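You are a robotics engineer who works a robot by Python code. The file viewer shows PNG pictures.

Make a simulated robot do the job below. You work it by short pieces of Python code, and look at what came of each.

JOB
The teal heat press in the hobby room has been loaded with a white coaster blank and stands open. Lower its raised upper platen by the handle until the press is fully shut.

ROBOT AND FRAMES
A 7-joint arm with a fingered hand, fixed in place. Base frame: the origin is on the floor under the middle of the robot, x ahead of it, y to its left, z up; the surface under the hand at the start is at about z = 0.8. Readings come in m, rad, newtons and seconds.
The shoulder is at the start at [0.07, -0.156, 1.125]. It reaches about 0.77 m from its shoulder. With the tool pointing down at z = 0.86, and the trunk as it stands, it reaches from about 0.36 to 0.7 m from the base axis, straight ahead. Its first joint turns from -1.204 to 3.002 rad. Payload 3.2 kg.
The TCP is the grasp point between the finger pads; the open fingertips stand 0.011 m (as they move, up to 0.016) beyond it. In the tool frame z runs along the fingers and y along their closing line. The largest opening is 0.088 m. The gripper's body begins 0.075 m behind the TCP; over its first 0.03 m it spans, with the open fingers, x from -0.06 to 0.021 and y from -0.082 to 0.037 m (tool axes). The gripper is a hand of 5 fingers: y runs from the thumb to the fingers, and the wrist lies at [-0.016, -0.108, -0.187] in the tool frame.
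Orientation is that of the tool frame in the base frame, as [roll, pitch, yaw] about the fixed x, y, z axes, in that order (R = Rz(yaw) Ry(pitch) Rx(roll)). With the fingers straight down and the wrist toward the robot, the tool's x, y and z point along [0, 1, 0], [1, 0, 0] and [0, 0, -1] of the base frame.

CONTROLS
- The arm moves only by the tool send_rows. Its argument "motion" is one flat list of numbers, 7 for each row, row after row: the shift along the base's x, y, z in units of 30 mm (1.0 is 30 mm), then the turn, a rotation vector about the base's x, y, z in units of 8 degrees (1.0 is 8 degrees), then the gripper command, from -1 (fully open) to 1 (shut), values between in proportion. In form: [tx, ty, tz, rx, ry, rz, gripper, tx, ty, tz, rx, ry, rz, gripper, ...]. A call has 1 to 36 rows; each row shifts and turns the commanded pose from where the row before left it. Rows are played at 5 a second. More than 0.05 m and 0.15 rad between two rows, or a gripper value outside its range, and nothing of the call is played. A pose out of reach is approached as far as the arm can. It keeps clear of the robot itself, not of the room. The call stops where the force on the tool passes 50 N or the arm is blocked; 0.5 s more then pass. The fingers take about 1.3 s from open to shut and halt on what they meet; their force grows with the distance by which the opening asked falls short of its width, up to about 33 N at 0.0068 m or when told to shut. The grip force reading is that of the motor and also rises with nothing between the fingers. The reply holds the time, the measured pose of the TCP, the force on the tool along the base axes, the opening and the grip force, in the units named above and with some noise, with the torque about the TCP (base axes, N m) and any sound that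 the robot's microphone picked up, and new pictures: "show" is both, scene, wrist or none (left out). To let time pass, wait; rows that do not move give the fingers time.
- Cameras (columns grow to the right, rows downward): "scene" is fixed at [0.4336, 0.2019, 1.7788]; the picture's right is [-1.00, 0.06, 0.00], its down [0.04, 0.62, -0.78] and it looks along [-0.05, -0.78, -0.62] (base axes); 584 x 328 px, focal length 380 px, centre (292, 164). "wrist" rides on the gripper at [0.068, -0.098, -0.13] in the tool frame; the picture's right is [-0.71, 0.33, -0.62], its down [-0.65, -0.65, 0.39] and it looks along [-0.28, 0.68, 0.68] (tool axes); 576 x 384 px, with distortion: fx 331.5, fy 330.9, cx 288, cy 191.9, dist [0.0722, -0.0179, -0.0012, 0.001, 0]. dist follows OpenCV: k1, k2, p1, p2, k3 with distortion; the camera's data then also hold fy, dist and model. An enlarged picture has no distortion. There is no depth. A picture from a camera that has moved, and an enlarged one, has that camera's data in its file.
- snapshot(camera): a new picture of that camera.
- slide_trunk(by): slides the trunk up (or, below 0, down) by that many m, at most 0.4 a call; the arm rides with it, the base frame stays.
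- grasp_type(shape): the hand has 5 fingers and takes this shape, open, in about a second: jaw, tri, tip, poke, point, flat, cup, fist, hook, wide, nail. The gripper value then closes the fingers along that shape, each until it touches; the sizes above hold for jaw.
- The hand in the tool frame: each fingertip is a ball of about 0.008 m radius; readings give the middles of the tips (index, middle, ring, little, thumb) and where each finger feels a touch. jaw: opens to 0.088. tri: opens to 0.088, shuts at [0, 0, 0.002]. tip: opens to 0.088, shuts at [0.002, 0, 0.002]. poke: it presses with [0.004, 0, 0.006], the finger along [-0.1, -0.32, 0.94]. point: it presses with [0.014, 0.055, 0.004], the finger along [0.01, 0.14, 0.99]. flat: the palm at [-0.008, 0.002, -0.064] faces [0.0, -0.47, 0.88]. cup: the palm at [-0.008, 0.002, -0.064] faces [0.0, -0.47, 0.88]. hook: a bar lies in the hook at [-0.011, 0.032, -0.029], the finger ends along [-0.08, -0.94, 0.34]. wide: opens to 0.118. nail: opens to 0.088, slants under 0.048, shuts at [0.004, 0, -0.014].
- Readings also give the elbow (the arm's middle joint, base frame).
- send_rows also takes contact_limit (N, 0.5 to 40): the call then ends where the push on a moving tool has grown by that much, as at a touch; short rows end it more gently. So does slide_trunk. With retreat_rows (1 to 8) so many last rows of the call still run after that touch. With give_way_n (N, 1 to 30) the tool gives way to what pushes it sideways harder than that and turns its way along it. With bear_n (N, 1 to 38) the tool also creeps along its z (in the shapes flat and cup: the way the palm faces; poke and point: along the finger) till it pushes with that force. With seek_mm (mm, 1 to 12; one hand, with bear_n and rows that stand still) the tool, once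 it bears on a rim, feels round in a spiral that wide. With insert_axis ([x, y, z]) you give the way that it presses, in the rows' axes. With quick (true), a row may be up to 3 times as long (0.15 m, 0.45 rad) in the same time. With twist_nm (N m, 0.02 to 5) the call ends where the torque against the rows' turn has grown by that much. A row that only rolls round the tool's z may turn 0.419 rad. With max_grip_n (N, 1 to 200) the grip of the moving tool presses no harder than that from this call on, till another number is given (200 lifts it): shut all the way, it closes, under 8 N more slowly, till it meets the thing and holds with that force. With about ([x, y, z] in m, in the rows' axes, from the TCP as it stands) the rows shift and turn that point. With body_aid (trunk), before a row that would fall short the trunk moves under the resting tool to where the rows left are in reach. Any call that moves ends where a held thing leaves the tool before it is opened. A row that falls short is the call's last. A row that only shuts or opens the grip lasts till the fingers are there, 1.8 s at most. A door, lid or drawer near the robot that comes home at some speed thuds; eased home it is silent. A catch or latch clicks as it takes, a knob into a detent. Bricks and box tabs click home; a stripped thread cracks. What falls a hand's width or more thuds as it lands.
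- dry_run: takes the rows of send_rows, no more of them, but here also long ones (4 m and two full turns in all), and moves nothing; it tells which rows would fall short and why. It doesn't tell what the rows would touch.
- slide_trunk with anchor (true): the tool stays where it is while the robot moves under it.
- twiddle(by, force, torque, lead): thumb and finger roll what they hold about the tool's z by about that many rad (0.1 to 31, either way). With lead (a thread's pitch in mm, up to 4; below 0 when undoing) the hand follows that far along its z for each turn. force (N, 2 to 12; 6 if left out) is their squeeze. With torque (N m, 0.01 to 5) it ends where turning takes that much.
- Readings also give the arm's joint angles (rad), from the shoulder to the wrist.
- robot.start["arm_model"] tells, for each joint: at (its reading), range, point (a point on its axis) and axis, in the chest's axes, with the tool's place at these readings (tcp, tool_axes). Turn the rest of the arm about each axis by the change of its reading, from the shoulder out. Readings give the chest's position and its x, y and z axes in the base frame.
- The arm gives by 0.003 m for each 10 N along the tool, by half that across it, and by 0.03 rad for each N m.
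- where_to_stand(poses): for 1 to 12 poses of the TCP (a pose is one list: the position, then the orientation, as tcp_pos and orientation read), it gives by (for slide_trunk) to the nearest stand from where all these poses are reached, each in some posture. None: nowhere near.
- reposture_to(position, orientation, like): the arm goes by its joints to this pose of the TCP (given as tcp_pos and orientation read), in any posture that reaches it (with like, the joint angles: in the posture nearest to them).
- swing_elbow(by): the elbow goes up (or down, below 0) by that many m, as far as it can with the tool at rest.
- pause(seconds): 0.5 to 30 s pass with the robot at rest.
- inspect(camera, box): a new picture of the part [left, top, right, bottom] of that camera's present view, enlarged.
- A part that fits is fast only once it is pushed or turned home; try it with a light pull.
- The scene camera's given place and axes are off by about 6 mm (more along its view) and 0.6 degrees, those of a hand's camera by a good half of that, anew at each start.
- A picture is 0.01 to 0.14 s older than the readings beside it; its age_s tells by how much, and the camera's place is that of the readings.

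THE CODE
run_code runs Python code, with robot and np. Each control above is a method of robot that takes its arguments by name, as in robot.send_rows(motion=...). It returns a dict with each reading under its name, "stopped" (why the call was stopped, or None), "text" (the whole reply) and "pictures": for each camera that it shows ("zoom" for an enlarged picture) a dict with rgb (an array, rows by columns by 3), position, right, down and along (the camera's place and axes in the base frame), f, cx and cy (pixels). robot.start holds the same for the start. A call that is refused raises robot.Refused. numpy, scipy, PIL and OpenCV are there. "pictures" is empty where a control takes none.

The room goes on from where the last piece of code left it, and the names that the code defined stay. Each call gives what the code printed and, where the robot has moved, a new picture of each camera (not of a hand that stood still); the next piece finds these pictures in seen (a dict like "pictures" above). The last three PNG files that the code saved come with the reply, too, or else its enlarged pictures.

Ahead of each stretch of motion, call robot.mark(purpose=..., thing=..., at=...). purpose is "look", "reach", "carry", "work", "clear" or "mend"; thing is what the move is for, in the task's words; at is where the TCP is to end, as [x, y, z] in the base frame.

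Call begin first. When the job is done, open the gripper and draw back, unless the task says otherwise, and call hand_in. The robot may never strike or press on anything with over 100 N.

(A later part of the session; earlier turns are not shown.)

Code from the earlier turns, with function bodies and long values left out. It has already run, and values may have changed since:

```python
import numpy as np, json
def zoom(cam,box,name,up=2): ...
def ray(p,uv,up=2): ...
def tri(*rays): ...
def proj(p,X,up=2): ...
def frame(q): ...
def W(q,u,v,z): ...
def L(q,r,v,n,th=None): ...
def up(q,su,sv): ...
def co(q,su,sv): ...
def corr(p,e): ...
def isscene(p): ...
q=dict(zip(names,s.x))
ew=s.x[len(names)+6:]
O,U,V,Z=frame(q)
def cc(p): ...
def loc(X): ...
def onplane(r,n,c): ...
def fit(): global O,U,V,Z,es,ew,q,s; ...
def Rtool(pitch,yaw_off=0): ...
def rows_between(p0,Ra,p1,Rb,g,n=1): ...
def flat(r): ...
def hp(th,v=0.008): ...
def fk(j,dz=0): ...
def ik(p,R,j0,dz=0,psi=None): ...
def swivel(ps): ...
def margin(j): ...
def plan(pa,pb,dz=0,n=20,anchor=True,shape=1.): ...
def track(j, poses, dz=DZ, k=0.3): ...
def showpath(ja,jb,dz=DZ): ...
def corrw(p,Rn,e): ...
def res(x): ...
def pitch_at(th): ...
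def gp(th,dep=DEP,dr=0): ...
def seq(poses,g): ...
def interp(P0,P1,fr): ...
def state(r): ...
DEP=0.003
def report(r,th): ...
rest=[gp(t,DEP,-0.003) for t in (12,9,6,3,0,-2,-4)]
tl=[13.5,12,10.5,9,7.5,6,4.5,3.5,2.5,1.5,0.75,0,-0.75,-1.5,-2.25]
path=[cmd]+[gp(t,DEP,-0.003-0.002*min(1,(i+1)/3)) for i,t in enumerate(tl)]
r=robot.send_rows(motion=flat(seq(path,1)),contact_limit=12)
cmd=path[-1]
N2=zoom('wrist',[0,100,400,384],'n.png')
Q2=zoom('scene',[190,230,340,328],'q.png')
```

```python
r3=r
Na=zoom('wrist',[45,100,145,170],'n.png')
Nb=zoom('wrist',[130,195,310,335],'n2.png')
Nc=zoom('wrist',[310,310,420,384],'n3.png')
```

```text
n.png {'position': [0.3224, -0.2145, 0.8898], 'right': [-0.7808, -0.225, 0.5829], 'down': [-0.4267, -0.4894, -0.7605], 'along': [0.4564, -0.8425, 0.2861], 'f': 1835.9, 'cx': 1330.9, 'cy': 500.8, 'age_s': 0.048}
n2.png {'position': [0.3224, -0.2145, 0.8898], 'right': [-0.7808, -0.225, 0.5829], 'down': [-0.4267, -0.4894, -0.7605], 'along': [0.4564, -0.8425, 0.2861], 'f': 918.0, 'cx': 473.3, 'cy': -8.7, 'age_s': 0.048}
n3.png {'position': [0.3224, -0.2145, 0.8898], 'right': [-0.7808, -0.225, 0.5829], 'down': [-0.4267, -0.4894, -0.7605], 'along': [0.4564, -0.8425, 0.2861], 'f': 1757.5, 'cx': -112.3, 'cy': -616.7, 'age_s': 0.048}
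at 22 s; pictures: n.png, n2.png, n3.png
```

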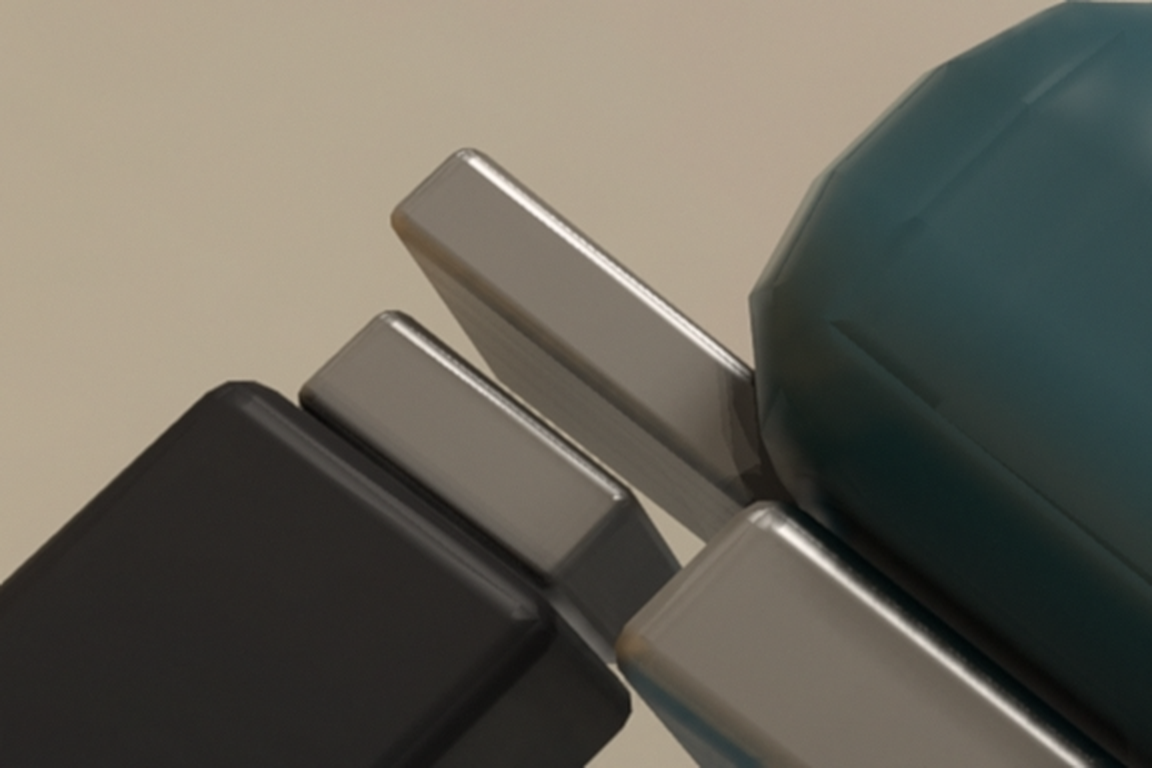

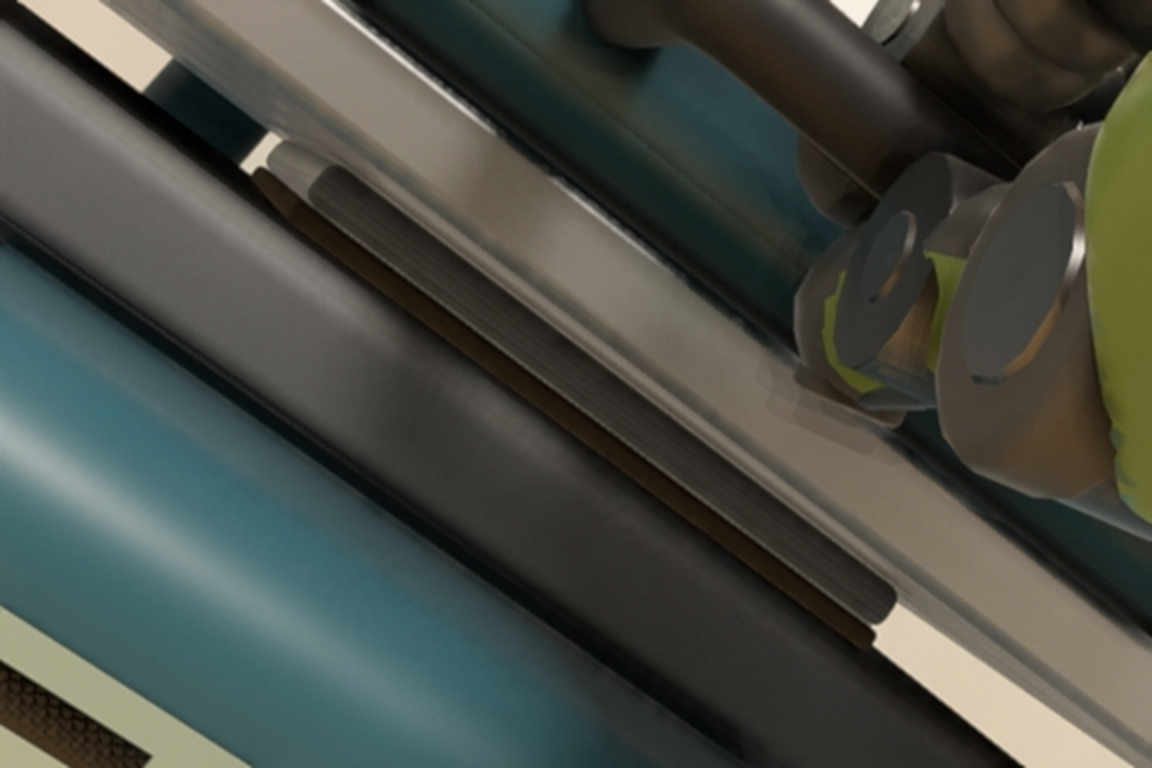

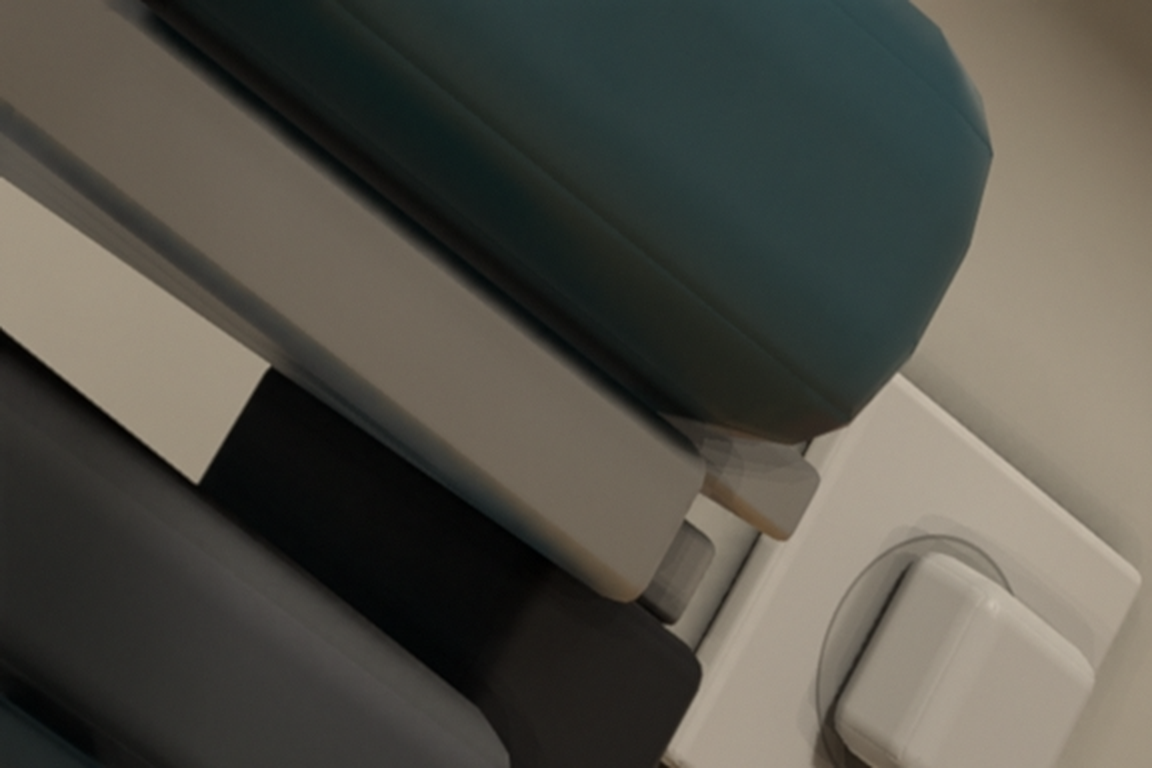

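```python
T3,R3=state(r3)
Nd=zoom('wrist',[55,135,175,225],'n.png')
Ne=zoom('wrist',[255,290,375,384],'n2.png')
def onv(p,uv,v): return loc(onplane(ray(corrw(p,R3,ew),uv),V,O@V+v))
def onu(p,uv,u): return loc(onplane(ray(corrw(p,R3,ew),uv),U,O@U+u))
print('cam',loc(corrw(Nd,R3,ew)['position']))
print('upper FL bottom',onu(Na,(618,652),-.098),'top',onu(Na,(762,503),-.098))
print('lower FL top',onu(N2,(222,218),-.098),'bottom',onu(N2,(181,272),-.098))
print('coaster FR top',onu(Nb,(897,593),-.0473),'bot',onu(Nb,(866,650),-.0473),'FL top',onu(Nb,(331,165),-.0473))
print('tab bottom',onu(Na,(392,220),-.083),'catch top',onu(Na,(388,311),-.081))
print('upper FR bottom',onu(Nc,(630,602),-.098),'lower FR top',onu(Nc,(490,715),-.098))
for th in (0,.5,1,1.5):
    q2=dict(q);q2['th']=np.radians(th)
    print(th,loc(up(q2,-1,1)),proj(cc(Q2),L(q2,q['Hr'],q['Hw'],q['Hn'])).round(),proj(cc(Q2),L(q2,q['Hb'],q['Hw'],q['Hn'])).round())
print(proj(cc(Q2),W(q,-q['a'],q['b'],0)).round())
```

```text
n.png {'position': [0.3224, -0.2145, 0.8898], 'right': [-0.7808, -0.225, 0.5829], 'down': [-0.4267, -0.4894, -0.7605], 'along': [0.4564, -0.8425, 0.2861], 'f': 1425.0, 'cx': 1015.7, 'cy': 242.4, 'age_s': 0.048}
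n2.png {'position': [0.3224, -0.2145, 0.8898], 'right': [-0.7808, -0.225, 0.5829], 'down': [-0.4267, -0.4894, -0.7605], 'along': [0.4564, -0.8425, 0.2861], 'f': 1392.9, 'cx': 176.1, 'cy': -409.1, 'age_s': 0.048}
cam [-0.2789  0.072   0.8922]
upper FL bottom [-0.098   0.1006  0.8972] top [-0.098   0.1008  0.906 ]
lower FL top [-0.098   0.1007  0.8844] bottom [-0.098   0.0993  0.8736]
coaster FR top [-0.0473 -0.0445  0.8956] bot [-0.0473 -0.0455  0.8874] FL top [-0.0473  0.0492  0.8948]
tab bottom [-0.083   0.1228  0.9067] catch top [-0.081   0.1206  0.9035]
upper FR bottom [-0.098  -0.0972  0.8978] lower FR top [-0.098  -0.0923  0.8877]
0 [-0.0977  0.0983  0.8957] [749. 433.] [697. 393.]
0.5 [-0.0979  0.0983  0.8978] [749. 430.] [697. 389.]
1 [-0.0981  0.0983  0.8999] [749. 426.] [697. 386.]
1.5 [-0.0982  0.0983  0.902 ] [749. 422.] [696. 382.]
[580. 530.]
at 22 s; pictures: n.png, n2.png
```

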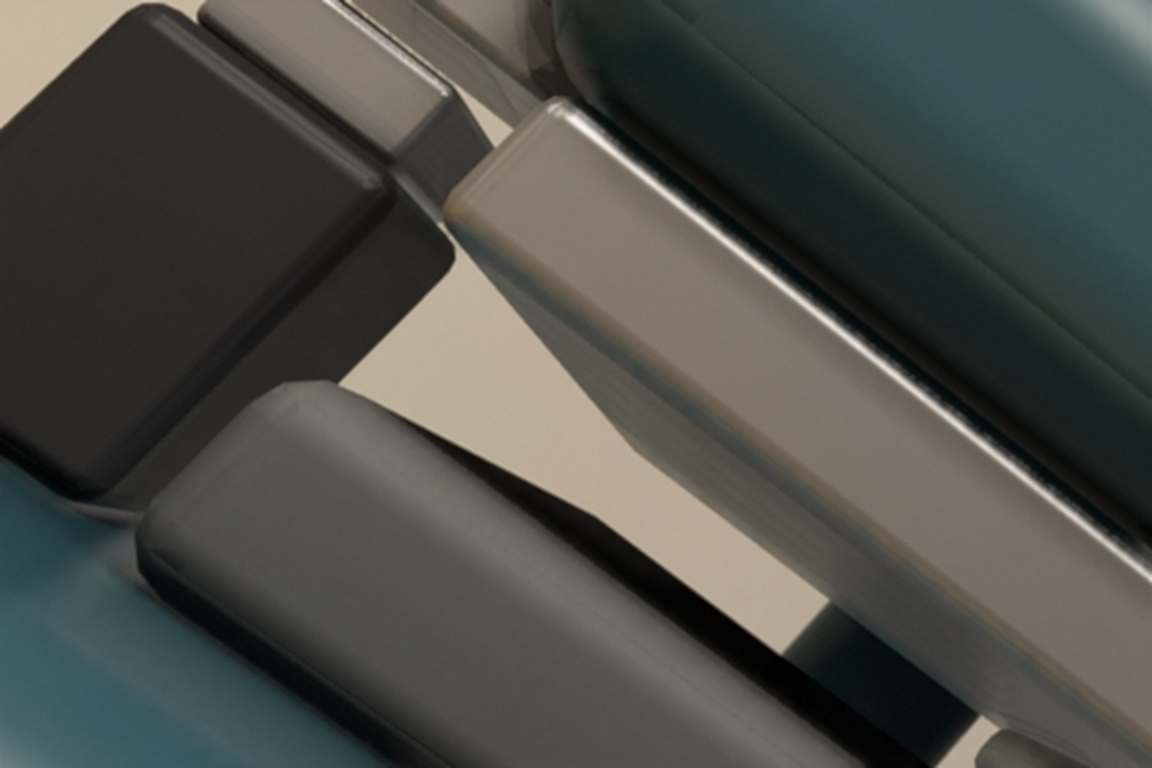

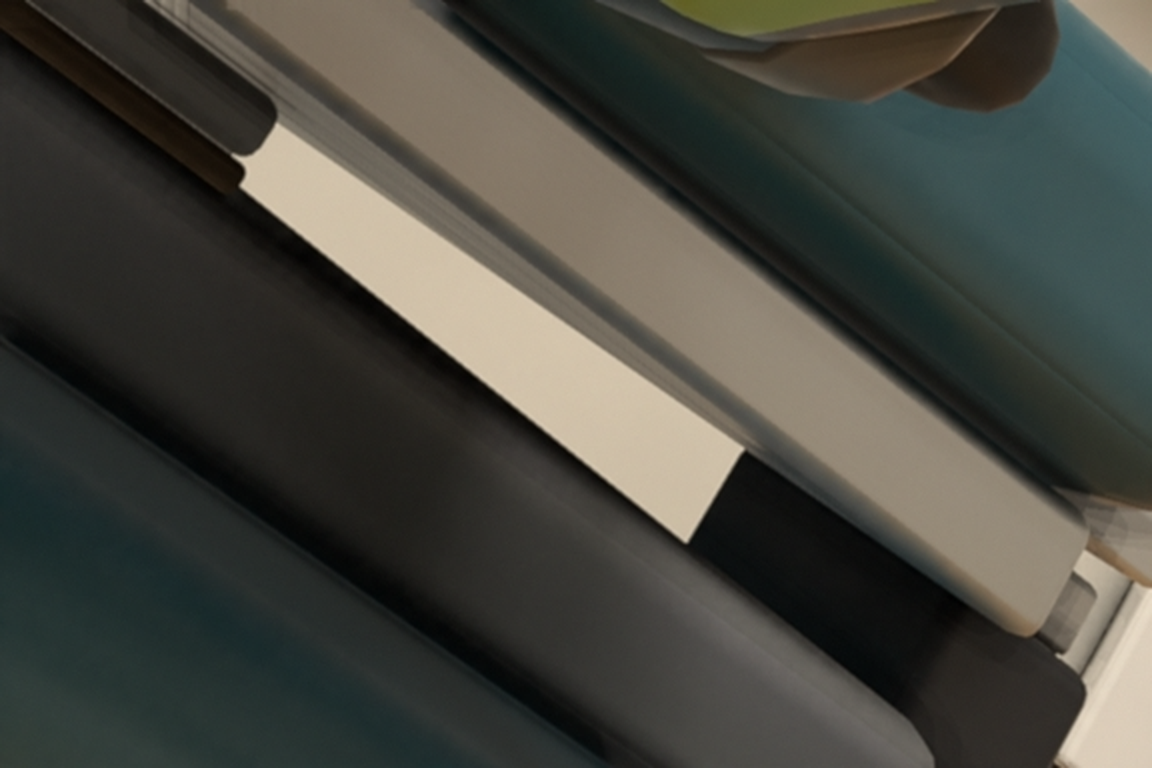

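```python
print('back',onu(Nd,(637,452),.096),onu(Nd,(597,516),.096))
print('front',onu(Nd,(452,232),-.097),onu(Nd,(310,381),-.095))
print('coaster back-left top',onu(Nb,(283,140),.046),'front-left top',onu(Nb,(333,164),-.046), 'FR',onu(Ne,(272,98),-.046),onu(Ne,(238,193),-.046))
```

```text
back [0.096  0.0981 0.8945] [0.096  0.0965 0.886 ]
front [-0.097   0.0998  0.8967] [-0.095   0.0999  0.8857]
coaster back-left top [0.046  0.0487 0.8944] front-left top [-0.046   0.049   0.8951] FR [-0.046  -0.0442  0.896 ] [-0.046  -0.0467  0.8878]
at 22 s; pictures: none, as the robot has not moved
```

```python
Rc=cmd[1];zt=Rc[:,2]
p1=cmd[0]+0.003*Z;p2=cmd[0]+0.006*Z-0.002*U;p3=cmd[0]+0.007*Z-0.005*U
path=[cmd,(p1,Rc),(p2,Rc),(p3,Rc)]+[(p3-zt*d+Z*h,Rc) for d,h in [(.010,0),(.026,0),(.046,.004),(.066,.014),(.082,.028),(.092,.04),(.096,.046)]]
gr=[.7,.45,.35,.35,.3,-.1,-.5,-.9,-1,-1]
print(robot.dry_run(motion=flat(seq(path,gr)))['text'],path[-1][0])
```

```text
every row is in reach
fingertips at the last pose, as now bent (base frame): [[0.334, -0.31, 1.014], [0.322, -0.323, 1.01], [0.309, -0.335, 1.014], [0.294, -0.344, 1.032], [0.324, -0.312, 1.003]] [ 0.32574869 -0.31314918  1.00725247]
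at 22 s; pictures: scene, wrist
```

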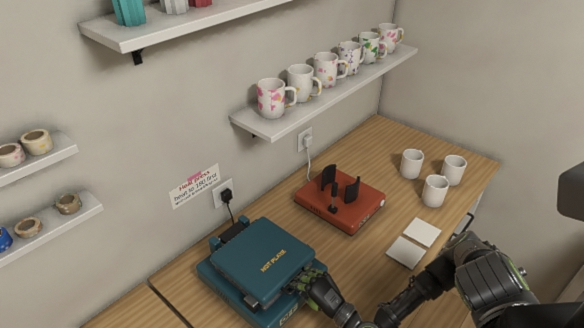

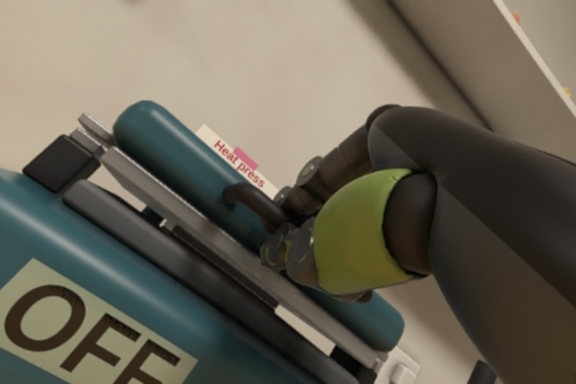

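```python
robot.mark(purpose='clear',thing='handle of the heat press',at=[float(a) for a in path[-1][0]])
r=robot.send_rows(motion=flat(seq(path[:4],gr[:3])));print(r['text']);cmd=path[3]
if np.linalg.norm(r['wrist_force'])<4 and r['finger_gap']>0.018:
    r=robot.send_rows(motion=flat(seq(path[3:],gr[3:])));print(r['text']);cmd=path[-1]
Q3=zoom('scene',[190,230,340,328],'q.png')
```

```text
clock: 23.8
tcp_pos: [0.3869, -0.3721, 0.9171]
orientation: [2.065, 0.002, 0.788]
wrist_force: [0.2, -0.7, -0.5]
torque: [-0.01, -0.01, 0.02]
finger_gap: 0.0303
gripper_force: 0.1
shape: jaw
fingertips: [[0.0088, 0.0215, 0.0033], [-0.0104, 0.0219, 0.0032], [-0.0271, 0.0215, 0.0001], [-0.0442, 0.0262, -0.0122], [0.0001, -0.0233, 0.0016]]
joint angles: [2.449, 2.311, -0.157, 2.004, -1.316, 1.353, -1.066]
elbow: [-0.0179, -0.3351, 1.0641]
joints allow a turn about the tool's z of: [1.571, -2.094]
trunk travel left (down, up): [-0.838, 0.002]
chest position: [-0.0002, -0.0028, 1.2123]
chest axes: [[1.0, 0.0, 0.0003], [0.0, 1.0, 0.0017], [-0.0003, -0.0017, 1.0]]
clock: 26.4
tcp_pos: [0.3255, -0.3116, 1.0067]
orientation: [2.067, 0.002, 0.791]
wrist_force: [0.4, -0.6, 0.9]
torque: [-0.01, 0.02, -0.01]
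finger_gap: 0.0878
gripper_force: 0.0
shape: jaw
fingertips: [[0.0092, 0.0508, -0.0015], [-0.0097, 0.0504, 0.004], [-0.0269, 0.0504, -0.0012], [-0.0459, 0.0471, -0.0202], [0.0, -0.0522, 0.0034]]
joint angles: [2.046, 2.285, -0.007, 2.508, -1.382, 1.522, -1.272]
elbow: [-0.0597, -0.3414, 1.1122]
joints allow a turn about the tool's z of: [1.047, 0.0]
trunk travel left (down, up): [-0.838, 0.002]
chest position: [-0.0005, -0.0026, 1.2121]
chest axes: [[1.0, 0.0, 0.0006], [0.0, 1.0, 0.0015], [-0.0006, -0.0015, 1.0]]
q.png {'position': [0.4336, 0.2019, 1.7788], 'right': [-0.9983, 0.0586, 0.0], 'down': [0.0365, 0.6222, -0.782], 'along': [-0.0458, -0.7807, -0.6233], 'f': 1271.3, 'cx': 382.4, 'cy': -220.9, 'age_s': 0.072}
at 26 s; pictures: scene, wrist, q.png
```

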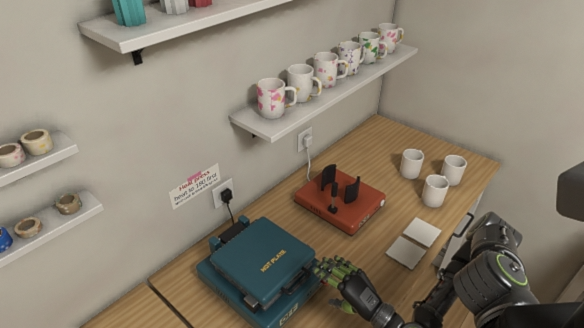

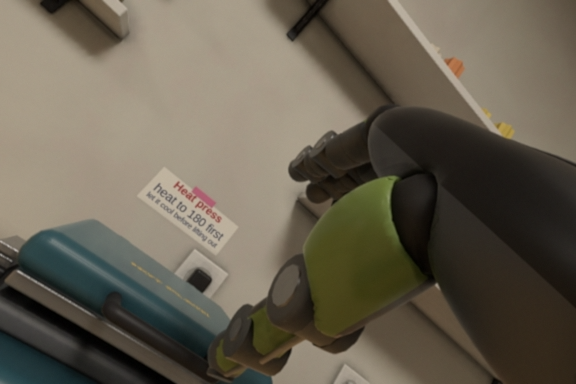

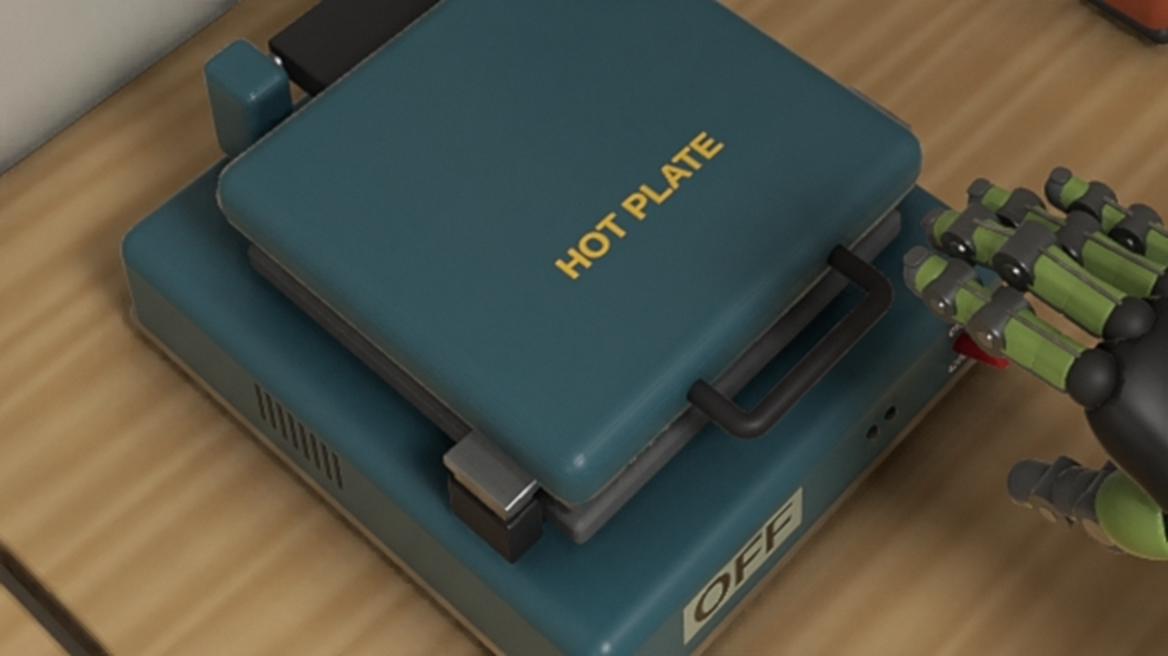

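```python
import cv2
def shift(a,b,box):
    l,t,r_,b_=box
    f=lambda p:cv2.cvtColor(p['rgb'],cv2.COLOR_RGB2GRAY)[t:b_,l:r_].astype(np.float32)
    return np.round(cv2.phaseCorrelate(f(a),f(b))[0],2)
Q4=zoom('scene',[190,230,340,328],'q.png')
print('lid text shift px',shift(Q2,Q4,(260,50,380,150)),'tab',shift(Q2,Q4,(210,205,310,265)))
T,R=state(r)
print('nearest fingertip to handle',min(np.linalg.norm(T+R@np.array(t)-hp(0,v)) for t in r['fingertips'] for v in(-.04,0,.04)))
```

```text
q.png {'position': [0.4336, 0.2019, 1.7788], 'right': [-0.9983, 0.0586, 0.0], 'down': [0.0365, 0.6222, -0.782], 'along': [-0.0458, -0.7807, -0.6233], 'f': 1271.3, 'cx': 382.4, 'cy': -220.9, 'age_s': 0.072}
lid text shift px [0.04 0.2 ] tab [0.02 0.15]
nearest fingertip to handle 0.1121998857259171
at 26 s; pictures: q.png
```

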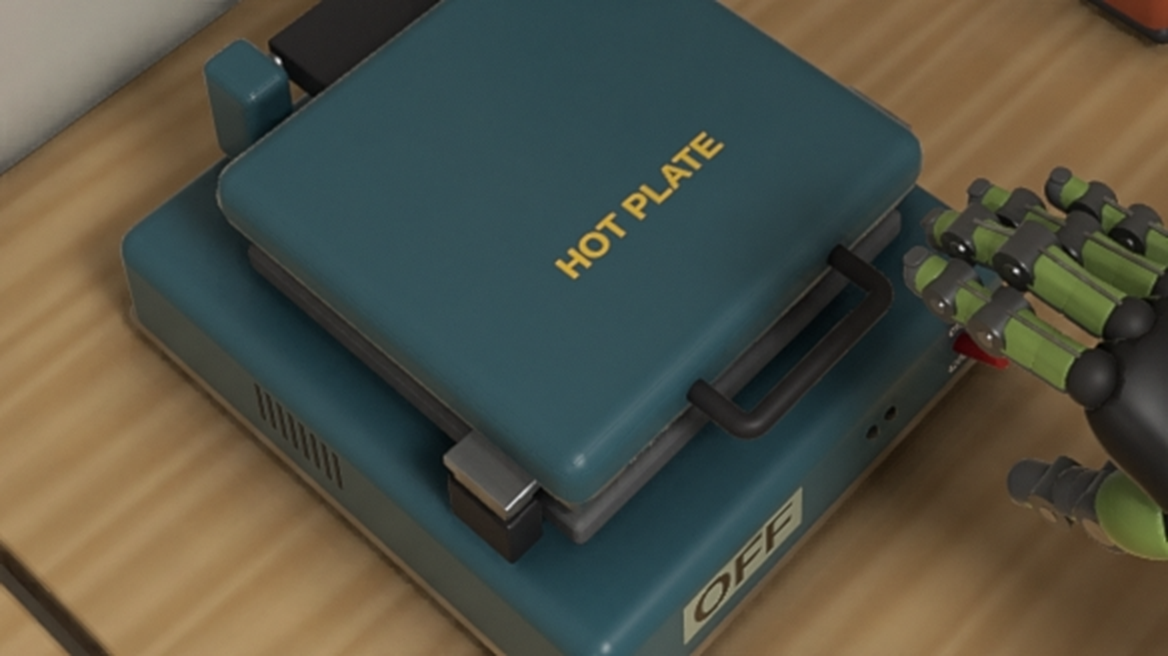

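Request:
hand_in()

```text
Handed in.
```

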